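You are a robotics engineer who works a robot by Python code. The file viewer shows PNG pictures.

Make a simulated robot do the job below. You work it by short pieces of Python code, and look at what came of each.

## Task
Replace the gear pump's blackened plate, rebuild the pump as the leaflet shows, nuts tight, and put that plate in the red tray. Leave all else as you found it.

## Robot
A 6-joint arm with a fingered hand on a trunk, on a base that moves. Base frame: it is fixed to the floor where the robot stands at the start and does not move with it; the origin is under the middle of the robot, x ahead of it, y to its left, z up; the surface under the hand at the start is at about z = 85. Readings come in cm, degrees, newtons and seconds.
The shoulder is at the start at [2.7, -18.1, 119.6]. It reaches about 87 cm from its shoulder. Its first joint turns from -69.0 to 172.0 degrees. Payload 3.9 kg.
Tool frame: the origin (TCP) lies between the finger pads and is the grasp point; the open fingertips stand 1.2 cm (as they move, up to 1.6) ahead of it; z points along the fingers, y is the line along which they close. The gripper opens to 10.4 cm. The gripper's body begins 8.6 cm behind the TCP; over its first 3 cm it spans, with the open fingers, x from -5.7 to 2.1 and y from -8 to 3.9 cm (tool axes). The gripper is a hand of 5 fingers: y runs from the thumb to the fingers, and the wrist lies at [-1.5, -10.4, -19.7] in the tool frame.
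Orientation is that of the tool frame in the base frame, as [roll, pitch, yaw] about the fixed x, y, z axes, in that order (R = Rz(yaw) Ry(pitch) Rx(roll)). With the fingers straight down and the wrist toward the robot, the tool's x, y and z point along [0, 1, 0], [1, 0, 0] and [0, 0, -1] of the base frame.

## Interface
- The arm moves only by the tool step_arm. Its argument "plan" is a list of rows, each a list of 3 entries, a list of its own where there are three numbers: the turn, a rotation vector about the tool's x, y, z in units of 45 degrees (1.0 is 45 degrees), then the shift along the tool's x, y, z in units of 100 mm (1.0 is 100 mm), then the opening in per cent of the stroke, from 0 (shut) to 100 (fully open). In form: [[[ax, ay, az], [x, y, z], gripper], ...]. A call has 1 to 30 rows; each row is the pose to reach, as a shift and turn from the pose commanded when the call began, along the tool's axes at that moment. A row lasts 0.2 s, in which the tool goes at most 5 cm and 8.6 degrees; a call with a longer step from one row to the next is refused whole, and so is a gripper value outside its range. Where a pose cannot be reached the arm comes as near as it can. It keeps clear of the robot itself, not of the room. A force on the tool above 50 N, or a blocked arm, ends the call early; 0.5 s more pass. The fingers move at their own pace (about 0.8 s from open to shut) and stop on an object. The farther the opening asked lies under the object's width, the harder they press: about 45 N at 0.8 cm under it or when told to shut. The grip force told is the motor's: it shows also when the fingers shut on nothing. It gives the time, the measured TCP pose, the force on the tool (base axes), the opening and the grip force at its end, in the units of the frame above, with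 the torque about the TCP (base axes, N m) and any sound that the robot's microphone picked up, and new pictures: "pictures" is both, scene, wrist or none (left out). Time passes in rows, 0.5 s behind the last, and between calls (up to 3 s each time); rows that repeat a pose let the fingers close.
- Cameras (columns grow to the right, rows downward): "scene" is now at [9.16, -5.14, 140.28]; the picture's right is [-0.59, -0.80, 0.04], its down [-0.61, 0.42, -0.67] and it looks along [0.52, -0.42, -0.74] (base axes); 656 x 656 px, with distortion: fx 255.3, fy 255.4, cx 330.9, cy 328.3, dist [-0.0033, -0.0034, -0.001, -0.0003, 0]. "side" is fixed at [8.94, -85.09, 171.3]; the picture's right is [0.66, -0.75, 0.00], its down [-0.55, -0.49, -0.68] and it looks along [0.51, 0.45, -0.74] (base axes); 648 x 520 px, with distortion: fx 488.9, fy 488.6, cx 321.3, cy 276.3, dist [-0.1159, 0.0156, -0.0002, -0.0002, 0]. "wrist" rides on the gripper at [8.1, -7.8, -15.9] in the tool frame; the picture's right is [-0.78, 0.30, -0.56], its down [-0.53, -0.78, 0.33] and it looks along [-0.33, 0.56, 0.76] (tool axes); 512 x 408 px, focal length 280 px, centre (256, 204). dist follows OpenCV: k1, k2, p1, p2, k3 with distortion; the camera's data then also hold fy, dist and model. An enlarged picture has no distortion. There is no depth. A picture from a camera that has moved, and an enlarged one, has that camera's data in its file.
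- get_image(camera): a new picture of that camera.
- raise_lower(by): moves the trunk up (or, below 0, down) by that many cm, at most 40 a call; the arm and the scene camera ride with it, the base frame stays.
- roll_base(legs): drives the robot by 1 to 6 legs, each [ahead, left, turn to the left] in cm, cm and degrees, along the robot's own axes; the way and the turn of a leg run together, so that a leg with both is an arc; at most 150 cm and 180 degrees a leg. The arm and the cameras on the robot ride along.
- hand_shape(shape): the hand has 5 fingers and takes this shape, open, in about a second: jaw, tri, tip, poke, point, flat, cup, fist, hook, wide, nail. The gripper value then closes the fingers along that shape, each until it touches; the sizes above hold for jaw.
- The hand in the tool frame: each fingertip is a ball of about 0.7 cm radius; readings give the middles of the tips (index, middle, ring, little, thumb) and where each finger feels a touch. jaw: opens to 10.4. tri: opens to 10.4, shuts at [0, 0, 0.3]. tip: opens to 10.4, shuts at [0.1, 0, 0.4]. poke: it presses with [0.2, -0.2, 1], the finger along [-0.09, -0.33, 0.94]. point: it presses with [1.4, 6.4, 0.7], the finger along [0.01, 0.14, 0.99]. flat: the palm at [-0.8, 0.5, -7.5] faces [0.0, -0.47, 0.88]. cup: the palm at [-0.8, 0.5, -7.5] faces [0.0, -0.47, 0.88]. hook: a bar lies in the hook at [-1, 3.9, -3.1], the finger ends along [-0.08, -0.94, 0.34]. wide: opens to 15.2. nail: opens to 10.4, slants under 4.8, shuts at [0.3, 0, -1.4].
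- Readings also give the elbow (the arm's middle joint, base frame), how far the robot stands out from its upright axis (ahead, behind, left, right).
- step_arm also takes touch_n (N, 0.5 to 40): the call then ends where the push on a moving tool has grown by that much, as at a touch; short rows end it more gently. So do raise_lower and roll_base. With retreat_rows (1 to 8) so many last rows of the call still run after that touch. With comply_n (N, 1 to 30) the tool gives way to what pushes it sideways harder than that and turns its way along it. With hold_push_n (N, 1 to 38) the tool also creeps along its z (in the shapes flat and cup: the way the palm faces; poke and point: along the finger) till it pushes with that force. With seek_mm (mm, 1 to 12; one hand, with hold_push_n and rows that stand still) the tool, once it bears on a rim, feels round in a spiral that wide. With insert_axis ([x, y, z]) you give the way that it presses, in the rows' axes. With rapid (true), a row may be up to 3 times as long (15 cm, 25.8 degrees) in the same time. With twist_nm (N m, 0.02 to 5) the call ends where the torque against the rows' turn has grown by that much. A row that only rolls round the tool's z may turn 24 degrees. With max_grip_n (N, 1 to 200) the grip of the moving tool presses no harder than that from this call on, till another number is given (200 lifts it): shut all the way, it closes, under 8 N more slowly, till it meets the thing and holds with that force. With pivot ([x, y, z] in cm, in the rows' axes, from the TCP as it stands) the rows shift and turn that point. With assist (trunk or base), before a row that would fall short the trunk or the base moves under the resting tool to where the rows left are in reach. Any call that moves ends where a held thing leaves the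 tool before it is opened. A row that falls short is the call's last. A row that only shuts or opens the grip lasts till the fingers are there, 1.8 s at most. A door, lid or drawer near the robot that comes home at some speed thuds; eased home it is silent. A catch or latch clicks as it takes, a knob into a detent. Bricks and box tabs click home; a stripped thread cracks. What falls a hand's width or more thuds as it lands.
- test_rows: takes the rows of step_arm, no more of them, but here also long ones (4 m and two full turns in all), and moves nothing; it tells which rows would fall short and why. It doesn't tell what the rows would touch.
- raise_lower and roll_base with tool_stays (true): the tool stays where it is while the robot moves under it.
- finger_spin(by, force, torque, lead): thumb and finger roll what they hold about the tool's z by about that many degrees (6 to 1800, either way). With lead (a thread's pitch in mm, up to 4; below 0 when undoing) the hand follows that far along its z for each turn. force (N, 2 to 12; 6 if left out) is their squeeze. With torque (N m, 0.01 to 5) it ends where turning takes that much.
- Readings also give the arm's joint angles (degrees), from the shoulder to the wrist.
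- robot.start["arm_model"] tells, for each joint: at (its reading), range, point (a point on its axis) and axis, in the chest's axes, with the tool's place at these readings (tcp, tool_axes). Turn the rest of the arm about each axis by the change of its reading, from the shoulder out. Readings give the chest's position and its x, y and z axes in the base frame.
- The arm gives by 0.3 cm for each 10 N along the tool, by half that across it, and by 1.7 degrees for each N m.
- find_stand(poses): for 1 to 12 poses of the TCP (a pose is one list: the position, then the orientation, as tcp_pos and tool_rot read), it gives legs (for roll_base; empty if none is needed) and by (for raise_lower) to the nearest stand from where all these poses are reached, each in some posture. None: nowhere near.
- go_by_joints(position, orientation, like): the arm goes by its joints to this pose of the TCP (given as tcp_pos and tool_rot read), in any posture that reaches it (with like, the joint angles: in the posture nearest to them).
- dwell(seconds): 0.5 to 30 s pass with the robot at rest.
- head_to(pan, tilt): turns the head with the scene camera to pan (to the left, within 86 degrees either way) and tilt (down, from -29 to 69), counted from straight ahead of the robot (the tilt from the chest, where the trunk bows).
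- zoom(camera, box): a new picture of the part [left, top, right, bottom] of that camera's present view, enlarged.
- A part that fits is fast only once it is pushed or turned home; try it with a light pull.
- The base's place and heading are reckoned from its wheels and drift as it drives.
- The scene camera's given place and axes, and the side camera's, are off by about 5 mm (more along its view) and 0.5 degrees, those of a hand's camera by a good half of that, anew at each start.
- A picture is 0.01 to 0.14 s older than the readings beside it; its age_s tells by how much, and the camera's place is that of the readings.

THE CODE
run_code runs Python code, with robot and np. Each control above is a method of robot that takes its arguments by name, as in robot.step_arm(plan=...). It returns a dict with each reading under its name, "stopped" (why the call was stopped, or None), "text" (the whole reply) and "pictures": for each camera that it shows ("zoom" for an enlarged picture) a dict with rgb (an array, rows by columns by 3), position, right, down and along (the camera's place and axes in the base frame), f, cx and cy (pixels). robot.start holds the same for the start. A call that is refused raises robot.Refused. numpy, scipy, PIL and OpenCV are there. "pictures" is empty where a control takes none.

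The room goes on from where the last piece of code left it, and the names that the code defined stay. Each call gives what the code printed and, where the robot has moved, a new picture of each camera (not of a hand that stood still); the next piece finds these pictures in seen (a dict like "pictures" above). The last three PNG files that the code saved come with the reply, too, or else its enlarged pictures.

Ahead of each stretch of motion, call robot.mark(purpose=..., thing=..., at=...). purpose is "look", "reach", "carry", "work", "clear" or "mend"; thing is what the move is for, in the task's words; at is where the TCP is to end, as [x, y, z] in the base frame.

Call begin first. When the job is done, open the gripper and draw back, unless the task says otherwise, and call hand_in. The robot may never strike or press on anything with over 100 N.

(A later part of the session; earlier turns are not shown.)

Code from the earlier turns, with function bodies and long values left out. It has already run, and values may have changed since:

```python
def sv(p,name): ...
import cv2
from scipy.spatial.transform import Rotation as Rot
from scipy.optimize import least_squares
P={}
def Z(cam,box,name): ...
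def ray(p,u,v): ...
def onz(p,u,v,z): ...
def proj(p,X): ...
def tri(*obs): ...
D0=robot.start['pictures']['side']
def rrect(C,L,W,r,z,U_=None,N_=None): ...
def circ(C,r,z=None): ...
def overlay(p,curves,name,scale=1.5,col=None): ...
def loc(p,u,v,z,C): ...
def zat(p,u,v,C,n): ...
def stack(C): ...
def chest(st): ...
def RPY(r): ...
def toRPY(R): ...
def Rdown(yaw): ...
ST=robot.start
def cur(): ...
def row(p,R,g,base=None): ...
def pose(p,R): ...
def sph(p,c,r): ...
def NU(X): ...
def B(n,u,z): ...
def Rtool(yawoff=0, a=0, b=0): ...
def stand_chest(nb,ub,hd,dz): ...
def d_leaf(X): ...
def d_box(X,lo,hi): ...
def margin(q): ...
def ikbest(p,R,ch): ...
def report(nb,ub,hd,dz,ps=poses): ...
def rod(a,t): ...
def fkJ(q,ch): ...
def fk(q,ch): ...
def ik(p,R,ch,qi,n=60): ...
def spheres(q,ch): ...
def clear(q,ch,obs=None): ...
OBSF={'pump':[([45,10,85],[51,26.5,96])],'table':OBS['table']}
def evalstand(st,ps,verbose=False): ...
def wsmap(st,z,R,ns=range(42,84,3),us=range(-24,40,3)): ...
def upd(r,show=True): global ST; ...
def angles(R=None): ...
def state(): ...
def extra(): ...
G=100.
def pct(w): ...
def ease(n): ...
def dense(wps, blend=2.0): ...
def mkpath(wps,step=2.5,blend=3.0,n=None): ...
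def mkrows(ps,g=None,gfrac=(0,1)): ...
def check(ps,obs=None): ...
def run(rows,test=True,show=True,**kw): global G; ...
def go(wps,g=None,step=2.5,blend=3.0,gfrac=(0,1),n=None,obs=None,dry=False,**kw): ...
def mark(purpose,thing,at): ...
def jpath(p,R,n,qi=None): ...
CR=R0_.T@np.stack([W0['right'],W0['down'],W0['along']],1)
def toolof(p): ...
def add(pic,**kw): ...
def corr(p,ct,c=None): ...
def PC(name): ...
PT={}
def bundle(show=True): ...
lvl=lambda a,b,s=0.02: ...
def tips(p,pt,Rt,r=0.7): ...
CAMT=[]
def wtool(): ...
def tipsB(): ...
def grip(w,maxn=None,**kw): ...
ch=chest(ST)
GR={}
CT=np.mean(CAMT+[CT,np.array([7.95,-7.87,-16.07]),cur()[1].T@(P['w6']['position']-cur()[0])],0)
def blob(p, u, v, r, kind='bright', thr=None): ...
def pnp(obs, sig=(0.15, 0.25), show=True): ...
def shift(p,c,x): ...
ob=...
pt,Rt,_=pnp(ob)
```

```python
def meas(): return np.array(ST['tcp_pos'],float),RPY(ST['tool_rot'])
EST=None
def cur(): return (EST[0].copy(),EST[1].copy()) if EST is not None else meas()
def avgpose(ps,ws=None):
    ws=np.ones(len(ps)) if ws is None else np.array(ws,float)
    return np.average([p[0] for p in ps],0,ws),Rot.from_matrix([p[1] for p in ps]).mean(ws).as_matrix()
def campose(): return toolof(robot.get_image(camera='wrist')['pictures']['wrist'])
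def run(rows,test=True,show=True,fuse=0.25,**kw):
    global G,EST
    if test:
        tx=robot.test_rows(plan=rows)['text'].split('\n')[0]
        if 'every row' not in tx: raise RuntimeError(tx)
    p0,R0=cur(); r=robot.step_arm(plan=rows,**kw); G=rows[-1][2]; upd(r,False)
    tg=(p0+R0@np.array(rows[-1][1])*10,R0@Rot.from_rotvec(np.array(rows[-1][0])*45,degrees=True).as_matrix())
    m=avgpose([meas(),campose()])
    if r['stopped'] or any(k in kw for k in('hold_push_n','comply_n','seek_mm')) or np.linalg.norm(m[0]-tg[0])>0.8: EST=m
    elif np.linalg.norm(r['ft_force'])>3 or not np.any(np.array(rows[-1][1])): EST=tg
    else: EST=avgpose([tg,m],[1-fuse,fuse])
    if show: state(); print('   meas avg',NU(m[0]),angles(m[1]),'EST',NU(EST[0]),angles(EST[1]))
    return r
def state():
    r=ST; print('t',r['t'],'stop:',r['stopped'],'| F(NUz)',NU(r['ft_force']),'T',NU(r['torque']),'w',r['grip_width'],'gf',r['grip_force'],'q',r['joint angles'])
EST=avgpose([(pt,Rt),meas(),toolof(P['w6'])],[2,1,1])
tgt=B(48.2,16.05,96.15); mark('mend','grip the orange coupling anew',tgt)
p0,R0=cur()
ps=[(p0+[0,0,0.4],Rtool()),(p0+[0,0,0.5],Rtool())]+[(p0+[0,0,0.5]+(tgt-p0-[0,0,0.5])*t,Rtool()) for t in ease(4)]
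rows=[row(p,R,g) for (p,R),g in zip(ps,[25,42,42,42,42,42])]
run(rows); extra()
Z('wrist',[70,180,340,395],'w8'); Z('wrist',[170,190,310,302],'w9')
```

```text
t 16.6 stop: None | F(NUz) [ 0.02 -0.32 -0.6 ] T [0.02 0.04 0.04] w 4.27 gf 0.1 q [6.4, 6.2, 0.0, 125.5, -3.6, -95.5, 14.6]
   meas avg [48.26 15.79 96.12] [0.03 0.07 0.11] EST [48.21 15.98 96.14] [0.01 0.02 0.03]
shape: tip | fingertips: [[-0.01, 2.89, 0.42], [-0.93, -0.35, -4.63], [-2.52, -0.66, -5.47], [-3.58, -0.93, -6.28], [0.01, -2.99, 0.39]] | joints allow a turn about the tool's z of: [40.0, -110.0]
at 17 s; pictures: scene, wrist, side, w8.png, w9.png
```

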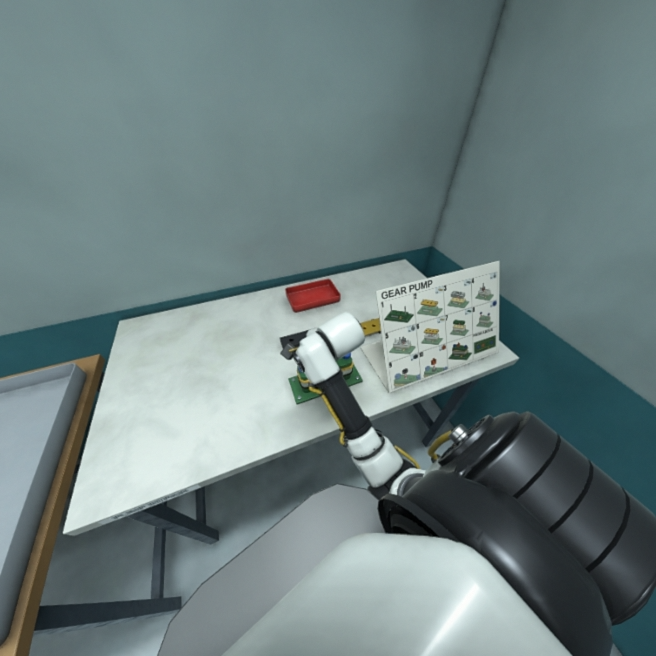

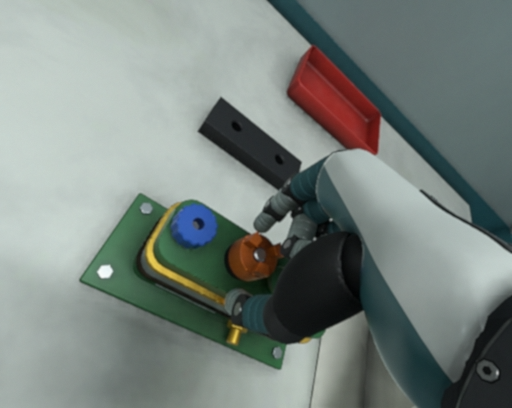

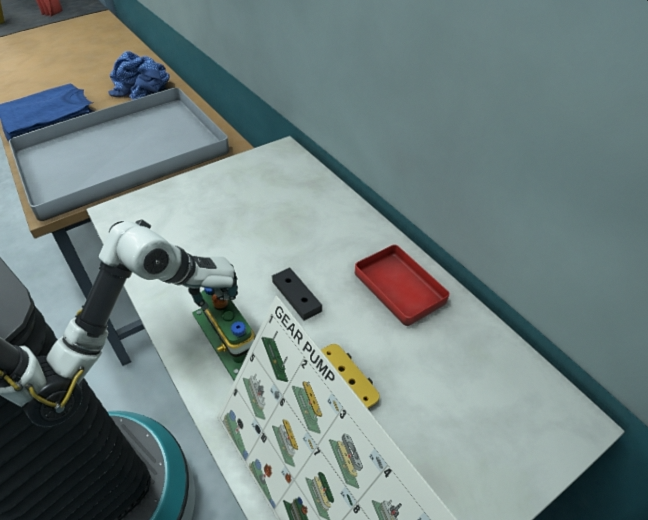

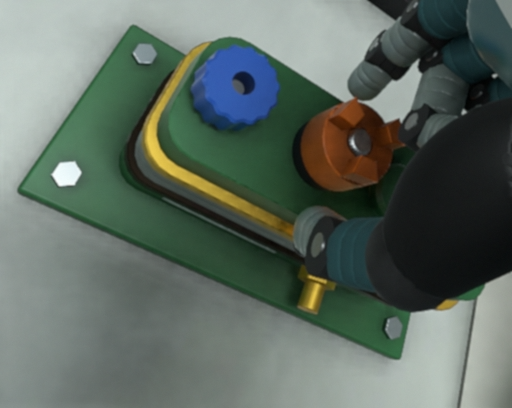

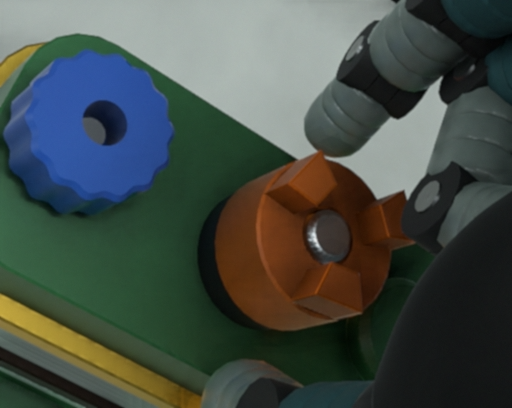

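```python
def bolts(pic,names=('boltFL','boltNL','boltNR')):
    out=[]
    for n in names:
        u,v=proj(PC(pic),PT[n])[0]; r=1.1*P[pic]['f']/np.linalg.norm(PT[n]-P[pic]['position'])
        out.append((pic,n,*blob(P[pic],u,v,r,'bolt')))
    return out
pt,Rt,_=pnp(bolts('w8')+[('w9','nutL',105.5,123),('w9','shaft',333,236)])
print([ (n,proj(PC('w8'),PT[n])[0]) for n in ('boltFL','boltNL','boltNR')], bolts('w8'))
```

```text
pnp [48.13 15.87 96.14] [-0.05  0.32  0.04] by cam [48.35 15.8  96.18] read [48.21 15.98 96.14] res [ 0.01 -0.01 -0.    0.01  0.    0.    0.   -0.   -0.01 -0.  ]
[('boltFL', array([143.7,  58.6])), ('boltNL', array([ 64.99, 180.16])), ('boltNR', array([393.17, 333.02]))] [('w8', 'boltFL', np.float64(144.4128205128205), np.float64(53.43076923076923)), ('w8', 'boltNL', np.float64(66.37654320987654), np.float64(173.49074074074073)), ('w8', 'boltNR', np.float64(392.9861111111111), np.float64(327.3020833333333))]
at 17 s; pictures: none, as the robot has not moved
```

```python
EST=avgpose([(pt,Rt),EST],[3,1])
tgt=B(48.19,16.04,96.12)
run([row(tgt,Rtool(),38),row(tgt,Rtool(),36),row(tgt,Rtool(),0)],max_grip_n=200); extra()
Z('wrist',[170,190,310,302],'w10')
p0,R0=cur(); mark('work','pull the orange coupling off its shaft',p0+[0,0,2.8])
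go([(p0+[0,0,0.5],R0)],n=3); extra()
Z('wrist',[170,190,310,302],'w11'); Z('side',[175,255,265,327],'d8')
```

```text
t 17.8 stop: None | F(NUz) [-0.53  0.35 -0.6 ] T [ 0.01  0.02 -0.03] w 2.57 gf 0.3 q [6.1, 7.4, 0.0, 125.9, -2.3, -95.3, 15.6]
   meas avg [48.28 15.95 96.36] [ 0.04 -0.51  0.23] EST [48.21 16.02 96.18] [ 0.01 -0.13  0.06]
mean force: [-0.19, -0.11, -0.12] | shape: tip | fingertips: [[0.15, 2.4, 0.46], [-0.93, -0.35, -4.63], [-2.52, -0.66, -5.47], [-3.65, -0.75, -6.2], [-0.02, -1.86, 0.32]] | touch: [-, -, -, -, [0.0, -1.23, 0.33]] | joints allow a turn about the tool's z of: [40.0, -110.0]
check: margin 18.4 max dq 0.6 {'leaf': (14.3, 'hand'), 'pump': (9.9, 'hand'), 'table': (15.7, 'fore'), 'col': (-0.3, 'elbow')} q end [  7.   7.   0. 126.  -3. -96.  15.]
t 19.2 stop: None | F(NUz) [-6.74  0.34 -0.6 ] T [-0.01 -0.01  0.02] w 2.44 gf 44.9 q [6.2, 7.4, 0.0, 126.4, -2.2, -96.3, 15.6]
   meas avg [47.87 16.03 96.52] [ 0.03 -0.38 -0.  ] EST [48.21 16.02 96.68] [ 0.01 -0.13  0.06]
shape: tip | fingertips: [[0.02, 2.21, 0.23], [-0.78, -0.35, -5.72], [-2.45, -0.68, -6.48], [-3.59, -0.69, -7.03], [0.07, -0.8, 0.03]] | touch: [[-0.01, 2.2, 0.2], -, -, -, [0.09, -0.69, 0.11]] | joints allow a turn about the tool's z of: [40.0, -110.0]
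at 19 s; pictures: scene, wrist, side, w10.png, w11.png, d8.png
```

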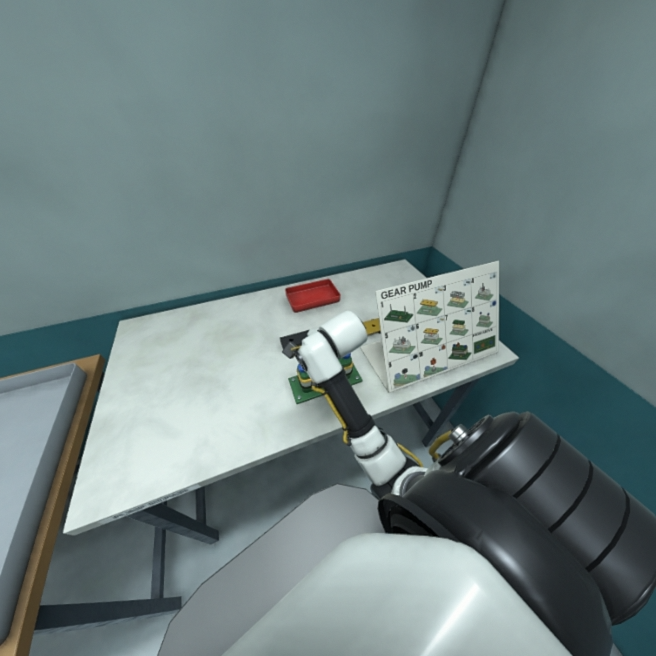

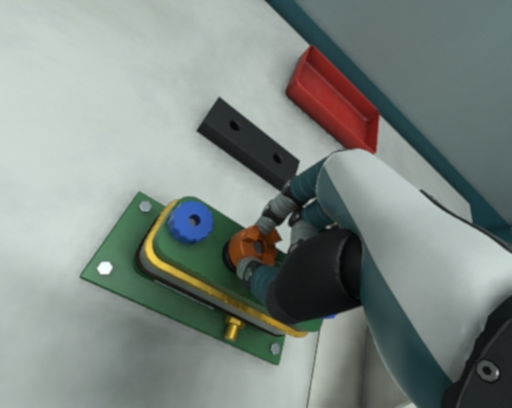

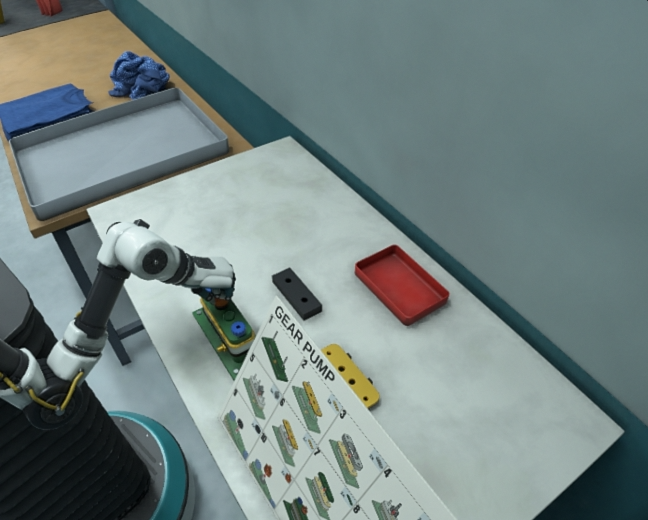

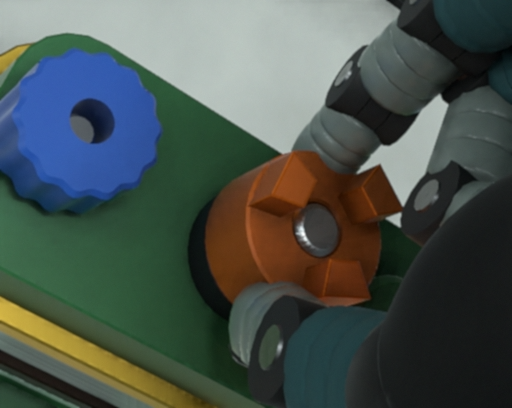

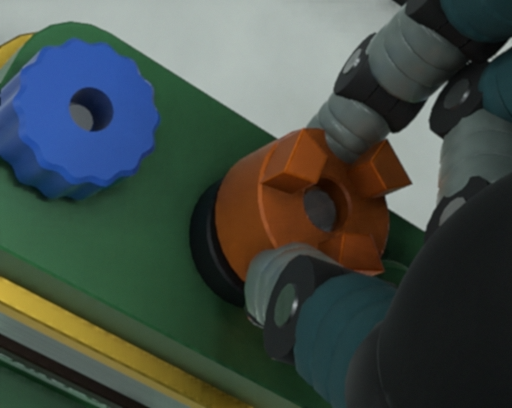

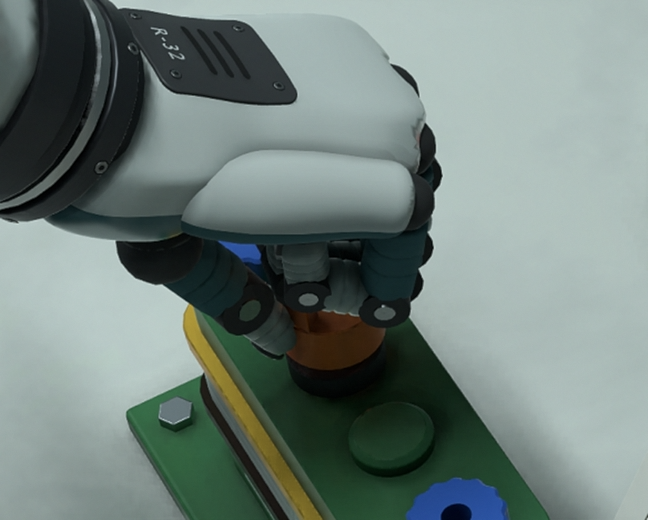

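```python
p0,R0=cur()
go([(p0+[0,0,2.6],R0)],n=6,max_grip_n=14); extra()
Z('wrist',[170,190,310,302],'w12'); Z('side',[175,255,265,327],'d9')
```

```text
check: margin 14.0 max dq 1.3 {'leaf': (14.4, 'hand'), 'pump': (10.5, 'hand'), 'table': (16.0, 'fore'), 'col': (-0.3, 'elbow')} q end [  10.    8.    0.  127.   -2. -101.   15.]
t 21.0 stop: None | F(NUz) [ 0.82 -0.01 -0.9 ] T [-0.01 -0.04  0.01] w 1.85 gf 14.8 q [9.8, 7.8, 0.0, 128.5, -1.7, -101.6, 15.3]
   meas avg [48.18 16.01 99.36] [ 0.08 -0.52  0.25] EST [48.2  16.02 99.3 ] [ 0.03 -0.23  0.1 ]
shape: tip | fingertips: [[-0.04, 1.91, 0.37], [-0.83, -0.25, -5.95], [-2.45, -0.37, -6.61], [-3.73, -0.5, -6.98], [0.05, -1.27, 0.31]] | touch: [[0.0, 1.93, 0.4], -, -, -, [0.1, -1.09, 0.27]] | joints allow a turn about the tool's z of: [40.0, -110.0]
at 21 s; pictures: scene, wrist, side, w12.png, d9.png
```

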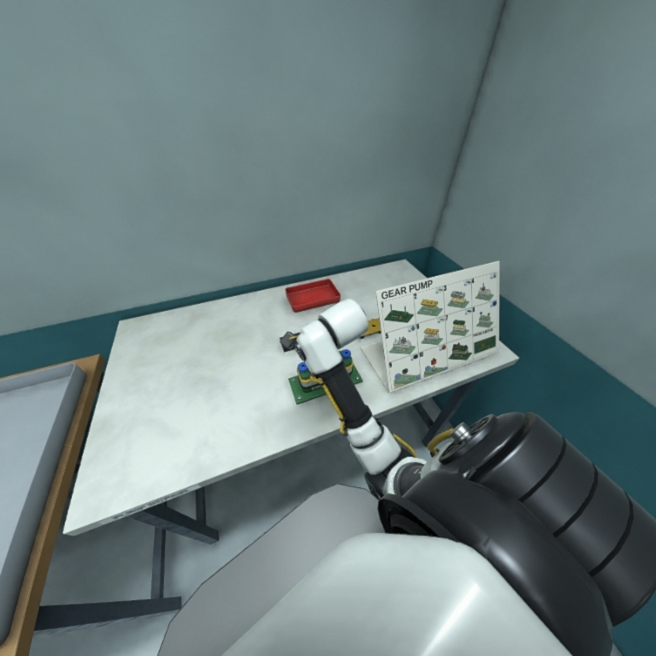

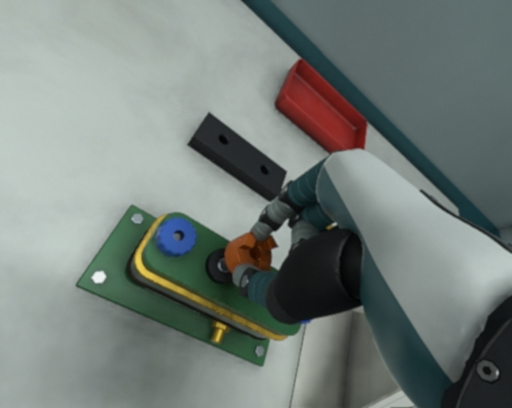

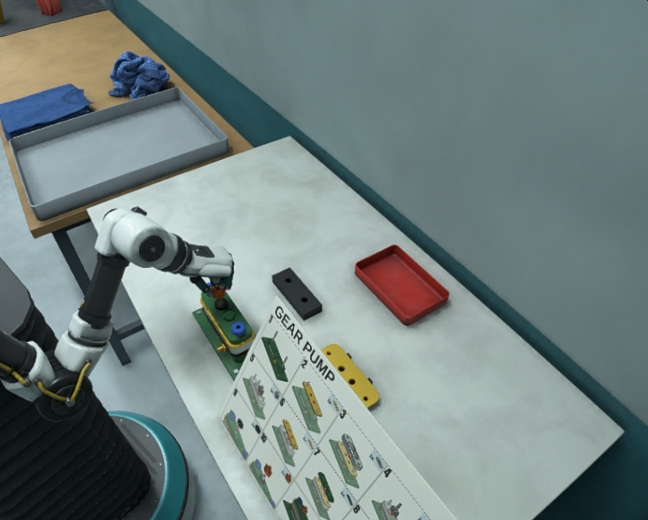

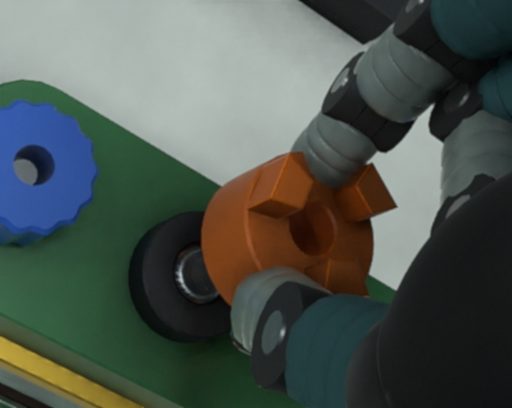

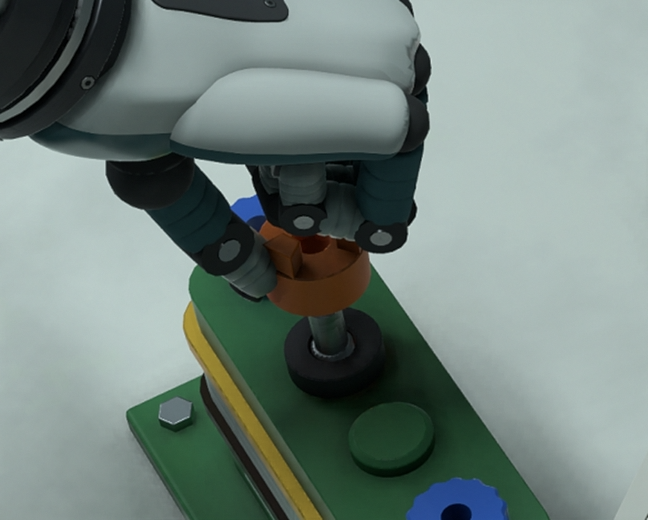

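```python
Z('wrist',[70,180,340,395],'w13')
def fixw(names,pose):
    # re-seat wrist pictures at a given true tool pose
    for nm in names:
        p=dict(P[nm]); pt,Rt=pose; p['position']=pt+Rt@CT; p['right'],p['down'],p['along']=(Rt@CR).T; P[nm]=p
pt,Rt,_=pnp(bolts('w13')+[('w12','nutL',33.5,164.5)])
EST=avgpose([(pt,Rt),EST],[2,1]); fixw(['w12','w13'],(pt,Rt))
X,e=tri((PC('w12'),312,229),(PC('d9'),315,241)); print(NU(X),e,'tool',Rt.T@(X-pt))
for nm in ('w12','d9'):
    p=PC(nm); overlay(p,tips(p,pt,Rt)+[circ(X,0.48),circ(X,1.5),circ(X,1.5,X[2]-1.5),circ(PT['shaft'],1.35,95.2),circ(PT['shaft'],1.35,94.3)],'o_'+nm+'.png',2)
```

```text
pnp [48.12 16.05 99.33] [-0.01 -0.32  0.21] by cam [48.22 16.03 99.3 ] read [48.2  16.02 99.3 ] res [ 0.01  0.   -0.01  0.    0.    0.   -0.   -0.  ]
[48.4  16.09 99.47] [0.03, 0.03] tool [-0.04  0.29 -0.14]
at 21 s; pictures: w13.png, o_w12.png, o_d9.png
```

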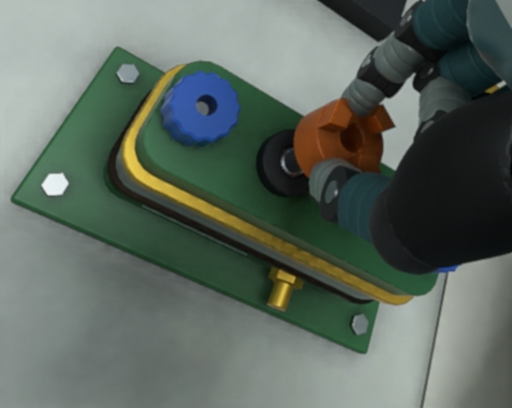

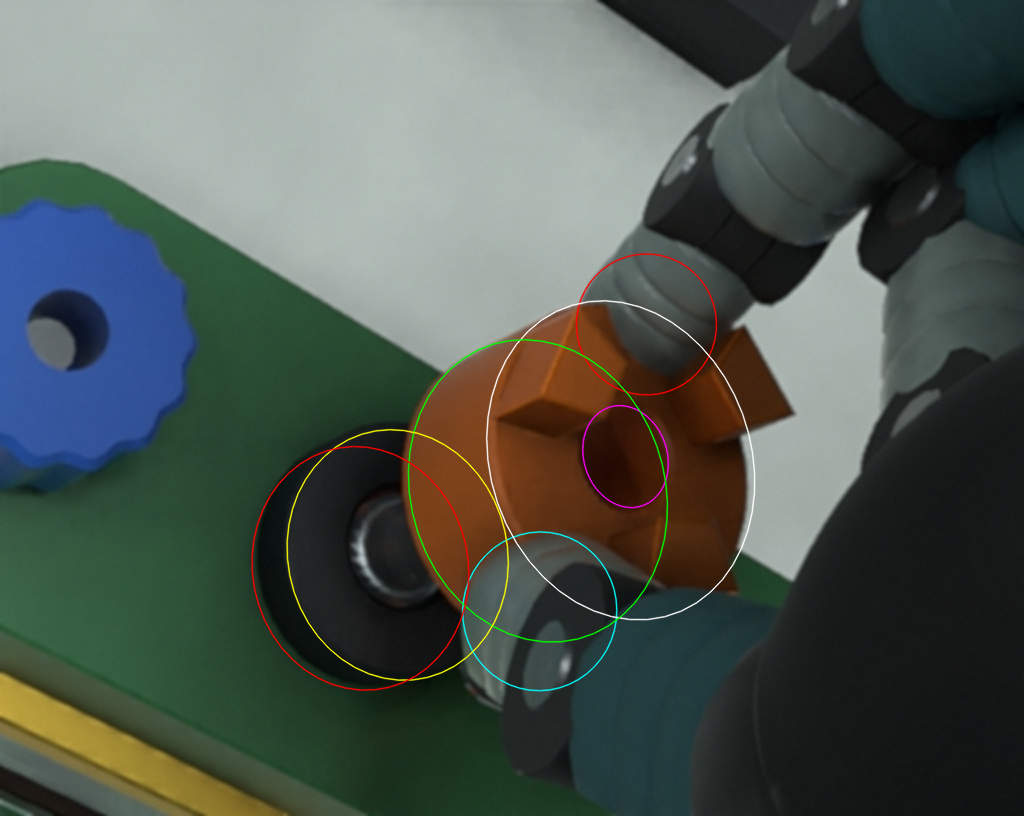

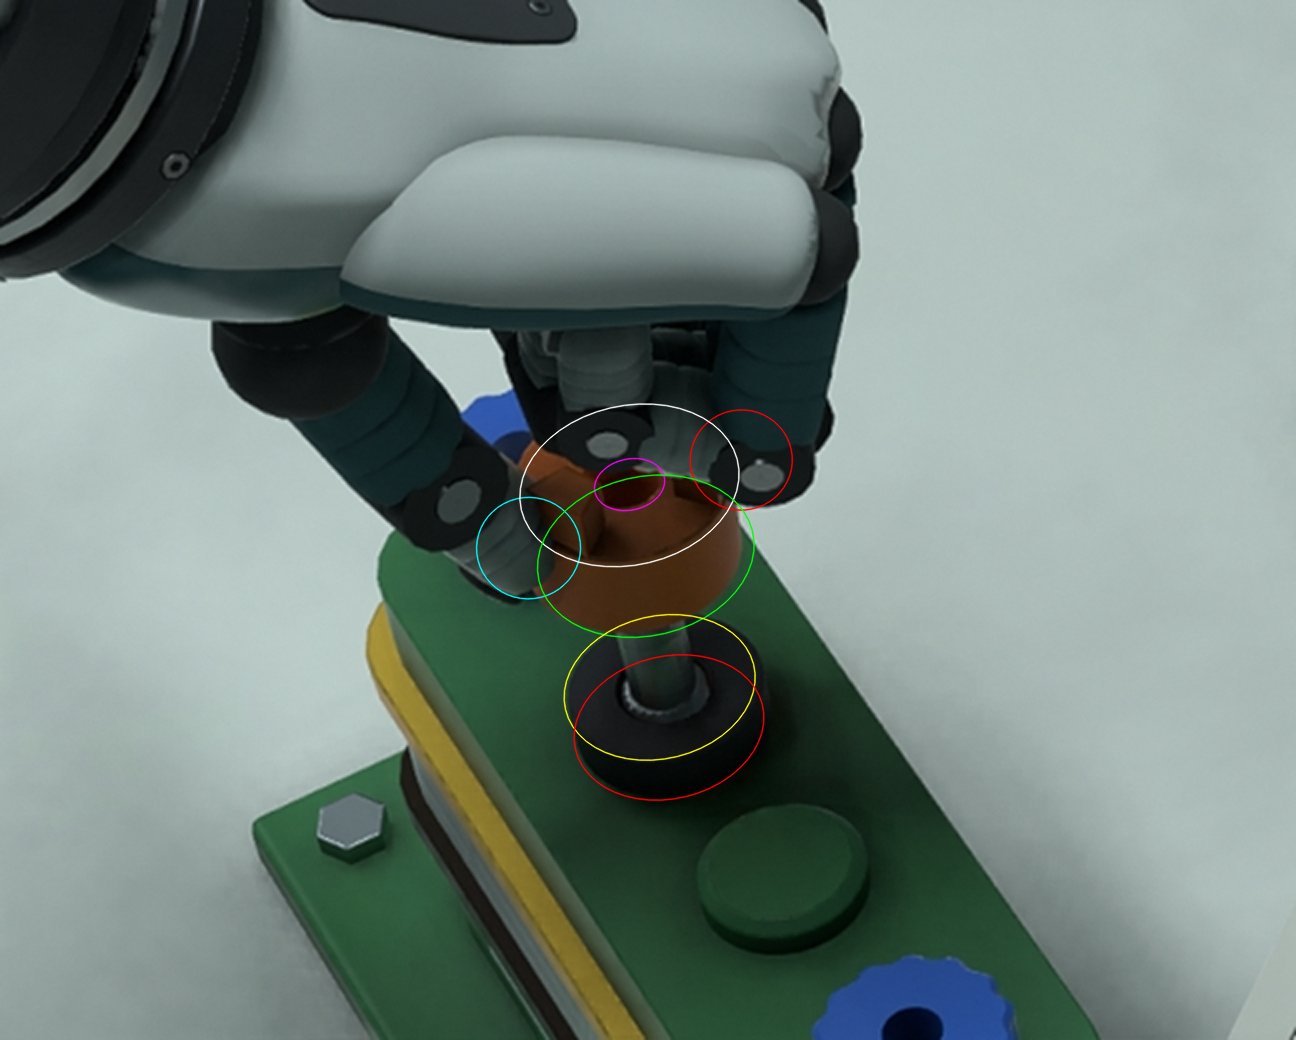

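```python
ZT=85.42
spot=B(73.2,32.0,0); mark('carry','orange coupling to a spot on the table',spot+[0,0,ZT+1.36])
go([(B(56,20.5,99.5),Rtool(-3)),(spot+[0,0,91.5],Rtool(-10)),(spot+[0,0,ZT+2.1],Rtool(-10))],step=3,blend=5)
Z('wrist',[170,190,310,302],'w14')
go([(spot+[0,0,ZT+0.9],Rtool(-10))],n=8,touch_n=2.5); extra()
Z('wrist',[170,190,310,302],'w15')
uv=proj(corr(D0,'side'),cur()[0])[0]; Z('side',[uv[0]-45,uv[1]-40,uv[0]+45,uv[1]+32],'d10')
```

```text
check: margin 13.9 max dq 9.9 {'leaf': (3.2, 'wrist'), 'pump': (5.1, 'fore'), 'table': (11.7, 'fore'), 'col': (0.4, 'elbow')} q end [ 49.  22.   0.  35.   9. -49.   9.]
t 25.7 stop: None | F(NUz) [ 0.3   0.34 -0.8 ] T [ 0.    0.01 -0.02] w 1.82 gf 14.2 q [46.9, 22.6, 0.0, 39.4, 9.8, -51.1, 9.4]
   meas avg [73.25 32.01 87.44] [-9.81 -0.24  0.11] EST [73.21 32.   87.5 ] [-9.95 -0.06  0.03]
check: margin 31.5 max dq 2.1 {'leaf': (5.2, 'fore'), 'pump': (4.3, 'fore'), 'table': (10.5, 'fore'), 'col': (12.0, 'upper')} q end [ 49.  22.   0.  33.   9. -47.   9.]
t 27.8 stop: stopped in row 8: the force on the tool changed by as much as was asked; the commanded pose now lies on the row's line, as far along as the tool got | F(NUz) [-0.66  1.42  1.7 ] T [-0.04  0.07 -0.04] w 1.85 gf 13.6 q [47.8, 22.2, 0.0, 36.3, 9.6, -48.8, 9.0]
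   meas avg [73.24 31.99 86.65] [-9.73 -0.2   0.21] EST [73.24 31.99 86.65] [-9.73 -0.2   0.21]
shape: tip | fingertips: [[-0.04, 1.91, 0.37], [-0.83, -0.25, -5.95], [-2.45, -0.37, -6.61], [-3.73, -0.5, -6.98], [0.15, -1.3, 0.24]] | touch: [[0.02, 1.83, 0.41], -, -, -, [0.07, -1.11, 0.24]] | joints allow a turn about the tool's z of: [30.0, -20.0] | stopped in row 8: the force on the tool changed by as much as was asked; the commanded pose now lies on the row's line, as far along as the tool got
at 28 s; pictures: scene, wrist, side, w14.png, w15.png, d10.png
```

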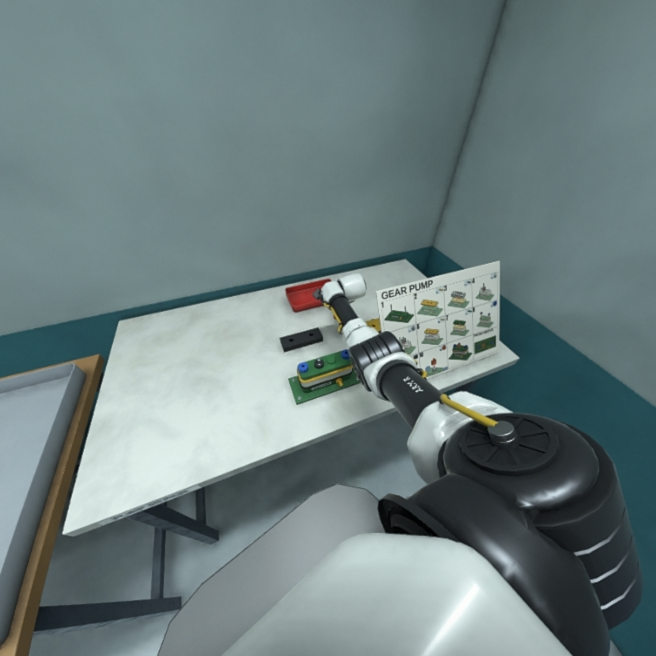

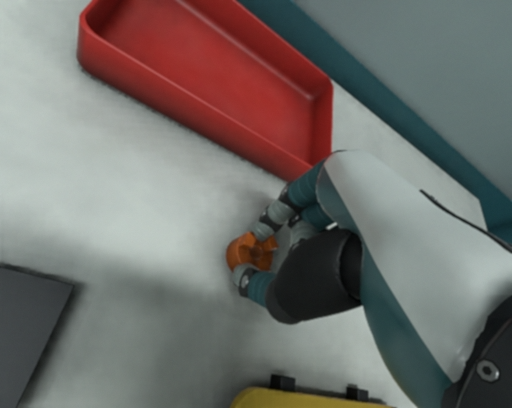

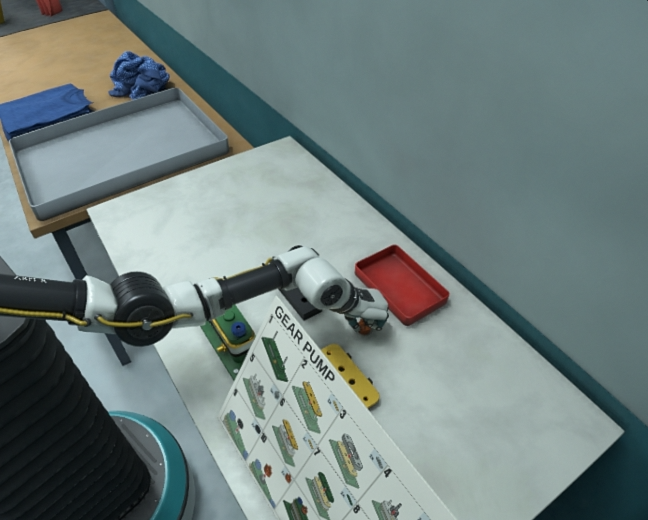

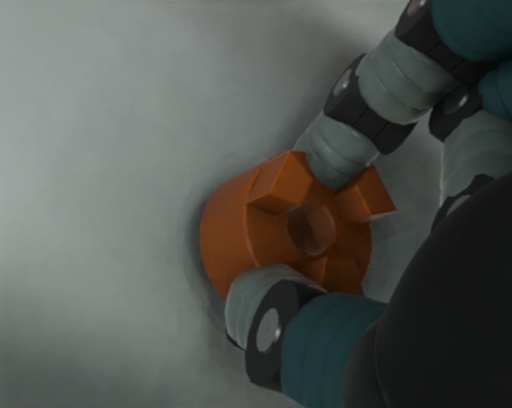

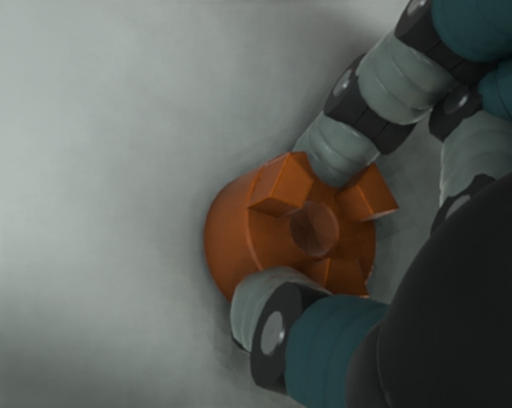

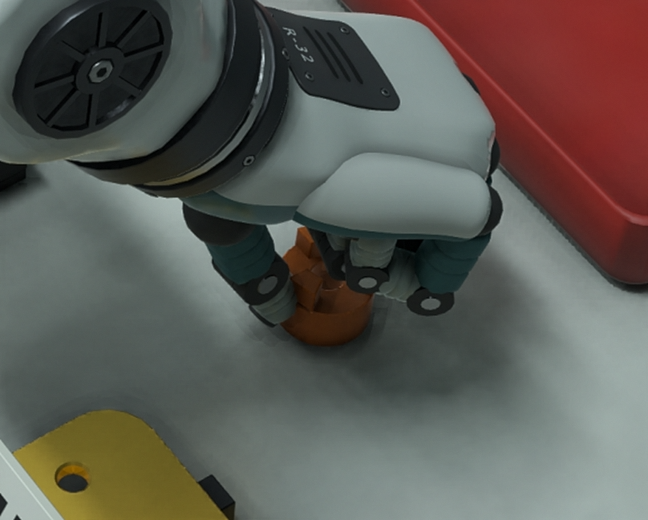

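```python
PARK={}; PARK['coup']=cur()
def ZS(X,name,half=45,cam='side'):
    base=corr(D0,'side') if cam=='side' else corr(robot.get_image(camera=cam)['pictures'][cam],cam)
    u,v=proj(base,X)[0]; h,w=base['rgb'].shape[:2]; hv=half*h/w
    u=np.clip(u,half,w-half); v=np.clip(v,hv,h-hv)
    return Z(cam,[u-half,v-hv,u+half,v+hv],name)
p0,R0=cur(); mark('clear','orange coupling',p0+[0,0,3])
G=pct(1.8)
run([row(p0,R0,pct(w)) for w in (2.6,3.4,4.2)]+[row(p0+[0,0,dz],R0,pct(4.4)) for dz in (0.2,1.2,2.6)]); extra()
Z('wrist',[170,190,310,302],'w16')
tgt=B(48.19,16.05,95.4); mark('reach','black ring',tgt)
go([(B(68,28,95),Rtool(-8)),(B(54,19,100),Rtool(-2)),(tgt+[0,0,4],Rtool()),(tgt,Rtool())],g=pct(3.8),step=3,blend=3); extra()
Z('wrist',[70,180,340,395],'w17'); Z('wrist',[170,190,310,302],'w18'); ZS(PARK['coup'][0],'d11')
pt,Rt,_=pnp(bolts('w17'))
```

```text
t 30.3 stop: None | F(NUz) [-0.27 -0.24  0.4 ] T [-0.02  0.01 -0.02] w 4.29 gf 0.0 q [46.3, 22.9, 0.0, 43.3, 9.8, -54.5, 10.0]
   meas avg [73.34 31.88 89.13] [-9.74 -0.17  0.15] EST [73.26 31.96 89.22] [-9.73 -0.19  0.19]
shape: tip | fingertips: [[-0.02, 2.85, 0.43], [-0.84, -0.34, -4.71], [-2.55, -0.73, -5.56], [-3.68, -0.8, -6.2], [-0.03, -2.91, 0.33]] | joints allow a turn about the tool's z of: [40.0, -20.0]
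check: margin 13.8 max dq 7.6 {'leaf': (3.8, 'wrist'), 'pump': (6.0, 'fore'), 'table': (13.4, 'fore'), 'col': (-0.7, 'elbow')} q end [  5.   7.   0. 125.  -3. -94.  15.]
t 35.0 stop: None | F(NUz) [ 0.12  0.07 -0.1 ] T [-0.01  0.01  0.02] w 3.88 gf 0.1 q [6.3, 5.9, 0.0, 124.4, -4.3, -94.7, 14.5]
   meas avg [48.34 15.92 95.52] [-0.29  0.3  -0.4 ] EST [48.23 16.02 95.43] [-0.07  0.08 -0.1 ]
shape: tip | fingertips: [[0.02, 2.62, 0.36], [-0.91, -0.43, -4.73], [-2.55, -0.73, -5.56], [-3.68, -0.8, -6.2], [-0.02, -2.71, 0.33]] | joints allow a turn about the tool's z of: [40.0, -110.0]
pnp [48.24 15.95 95.56] [-0.33  0.36 -0.41] by cam [48.3  15.88 95.51] read [48.23 16.02 95.43] res [ 0.01  0.   -0.01  0.    0.   -0.  ]
at 35 s; pictures: scene, wrist, side, w17.png, w18.png, d11.png
```

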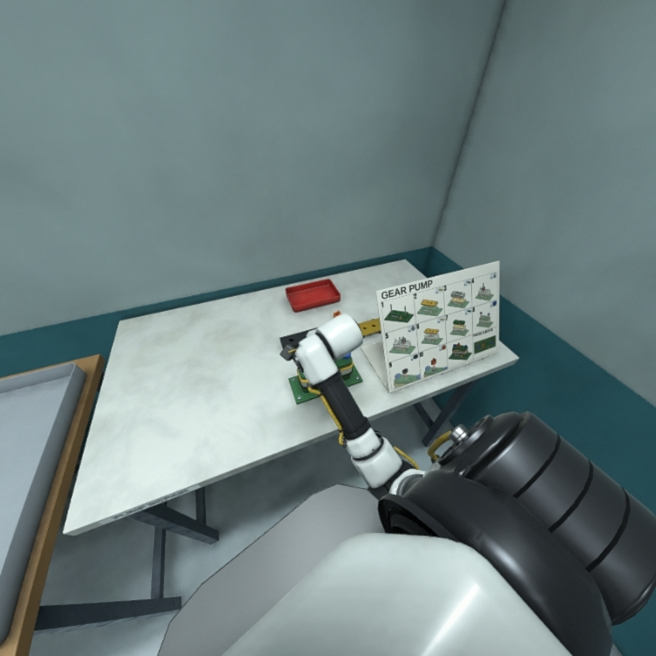

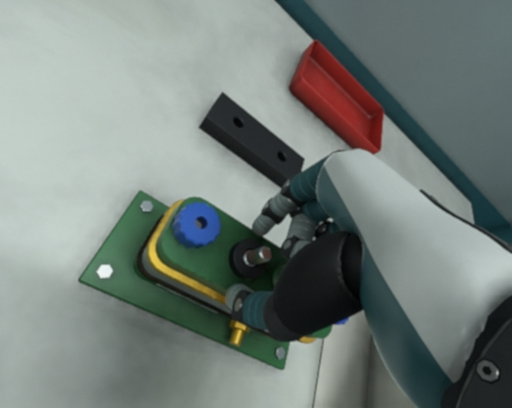

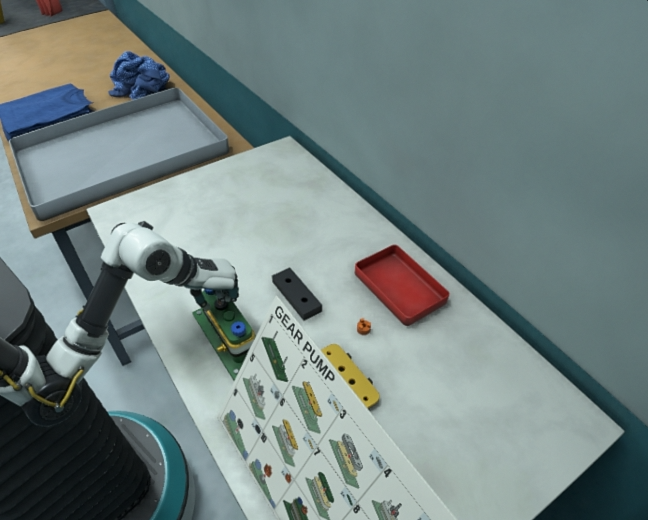

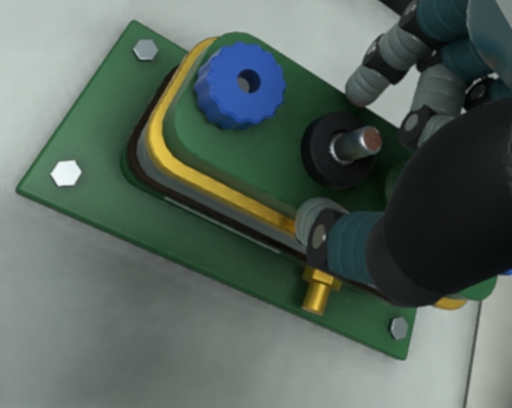

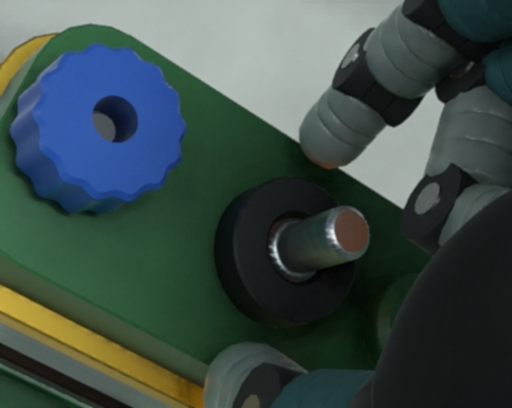

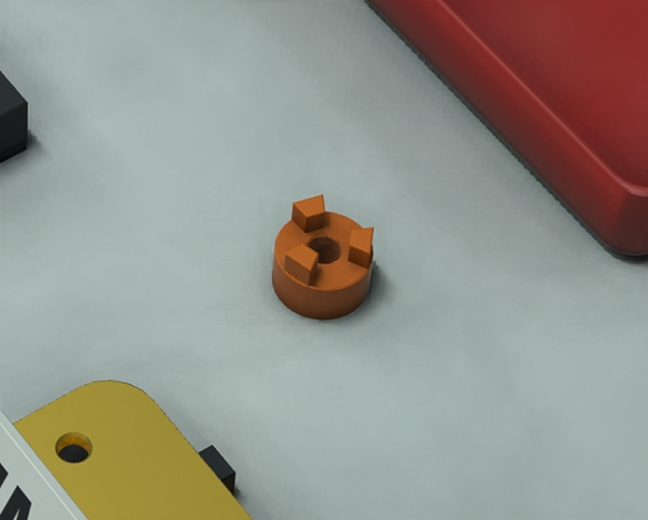

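```python
EST=avgpose([(pt,Rt),EST],[2,1]); fixw(['w17','w18'],(pt,Rt))
print('ring top centre',NU(onz(PC('w18'),293,248,95.2)),'shaft top',NU(onz(PC('w18'),352,231,96.86)))
tgt=B(48.19,16.05,95.33)
run([row(tgt,Rtool(),pct(3.6)),row(tgt,Rtool(),pct(3.4)),row(tgt,Rtool(),0),row(tgt,Rtool(),0)],max_grip_n=7); extra()
Z('wrist',[170,190,310,302],'w19')
```

```text
ring top centre [48.2  15.99 95.2 ] shaft top [48.3  16.15 96.86]
t 37.0 stop: None | F(NUz) [1.72 1.41 5.5 ] T [-0.02  0.05  0.01] w 1.32 gf 7.0 q [5.7, 7.0, 0.0, 125.2, -3.0, -94.2, 15.2]
   meas avg [48.37 16.1  95.66] [ 0.15 -0.05  0.38] EST [48.19 16.05 95.33] [-0. -0. -0.]
mean force: [0.68, -1.05, 2.54] | shape: tip | fingertips: [[0.16, 0.88, 0.28], [-0.76, -0.39, -5.41], [-2.39, -0.71, -6.16], [-3.51, -0.67, -6.73], [0.09, -1.08, 0.24]] | touch: [[0.13, 0.91, 1.05], -, -, -, [-0.13, -1.29, 1.02]] | joints allow a turn about the tool's z of: [40.0, -110.0]
at 37 s; pictures: scene, wrist, side, w19.png
```

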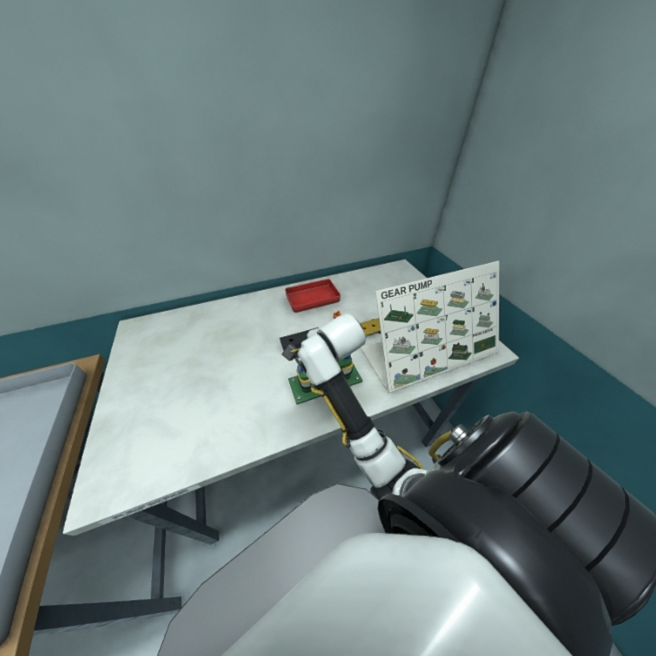

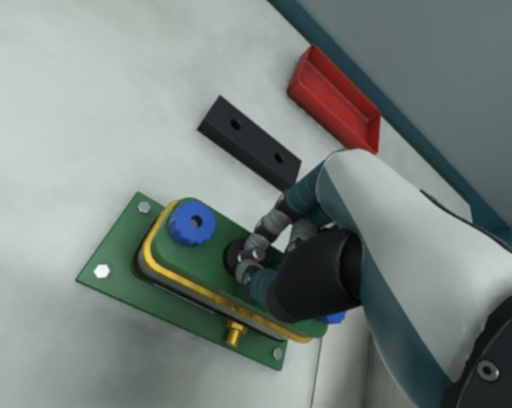

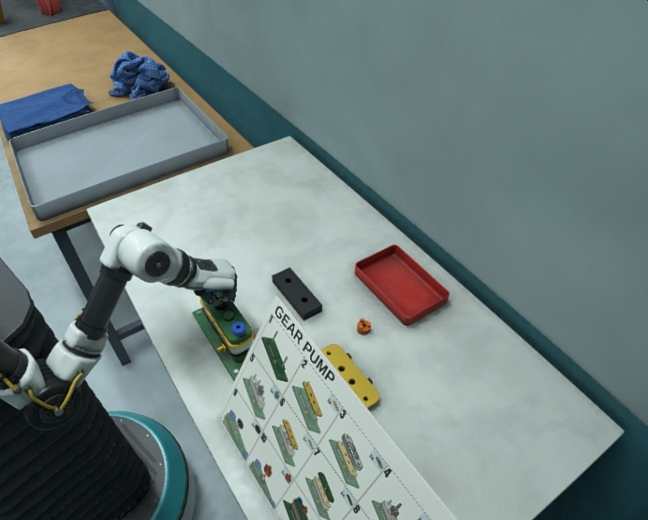

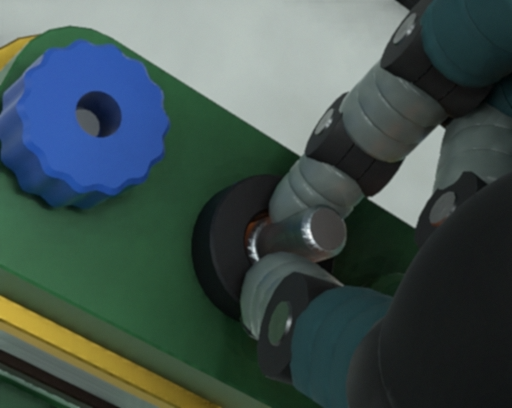

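```python
Z('wrist',[70,180,340,395],'w20'); Z('wrist',[215,220,295,284],'w21')
pt,Rt,_=pnp(bolts('w20')); fixw(['w20','w21'],(pt,Rt))
ZS(B(48.2,16,95.3),'d12',22)
for nm in ('w21','d12'):
    p=PC(nm); overlay(p,tips(p,pt,Rt)+[circ(PT['shaft'],0.45),circ(PT['shaft'],1.35,95.2),circ(PT['shaft'],1.35,94.3)],'o_'+nm+'.png',1.6)
```

```text
pnp [48.23 16.15 95.8 ] [0.03 0.05 0.3 ] by cam [48.38 16.17 95.65] read [48.19 16.05 95.33] res [ 0.   -0.   -0.01  0.    0.    0.  ]
at 37 s; pictures: d12.png, o_w21.png, o_d12.png
```

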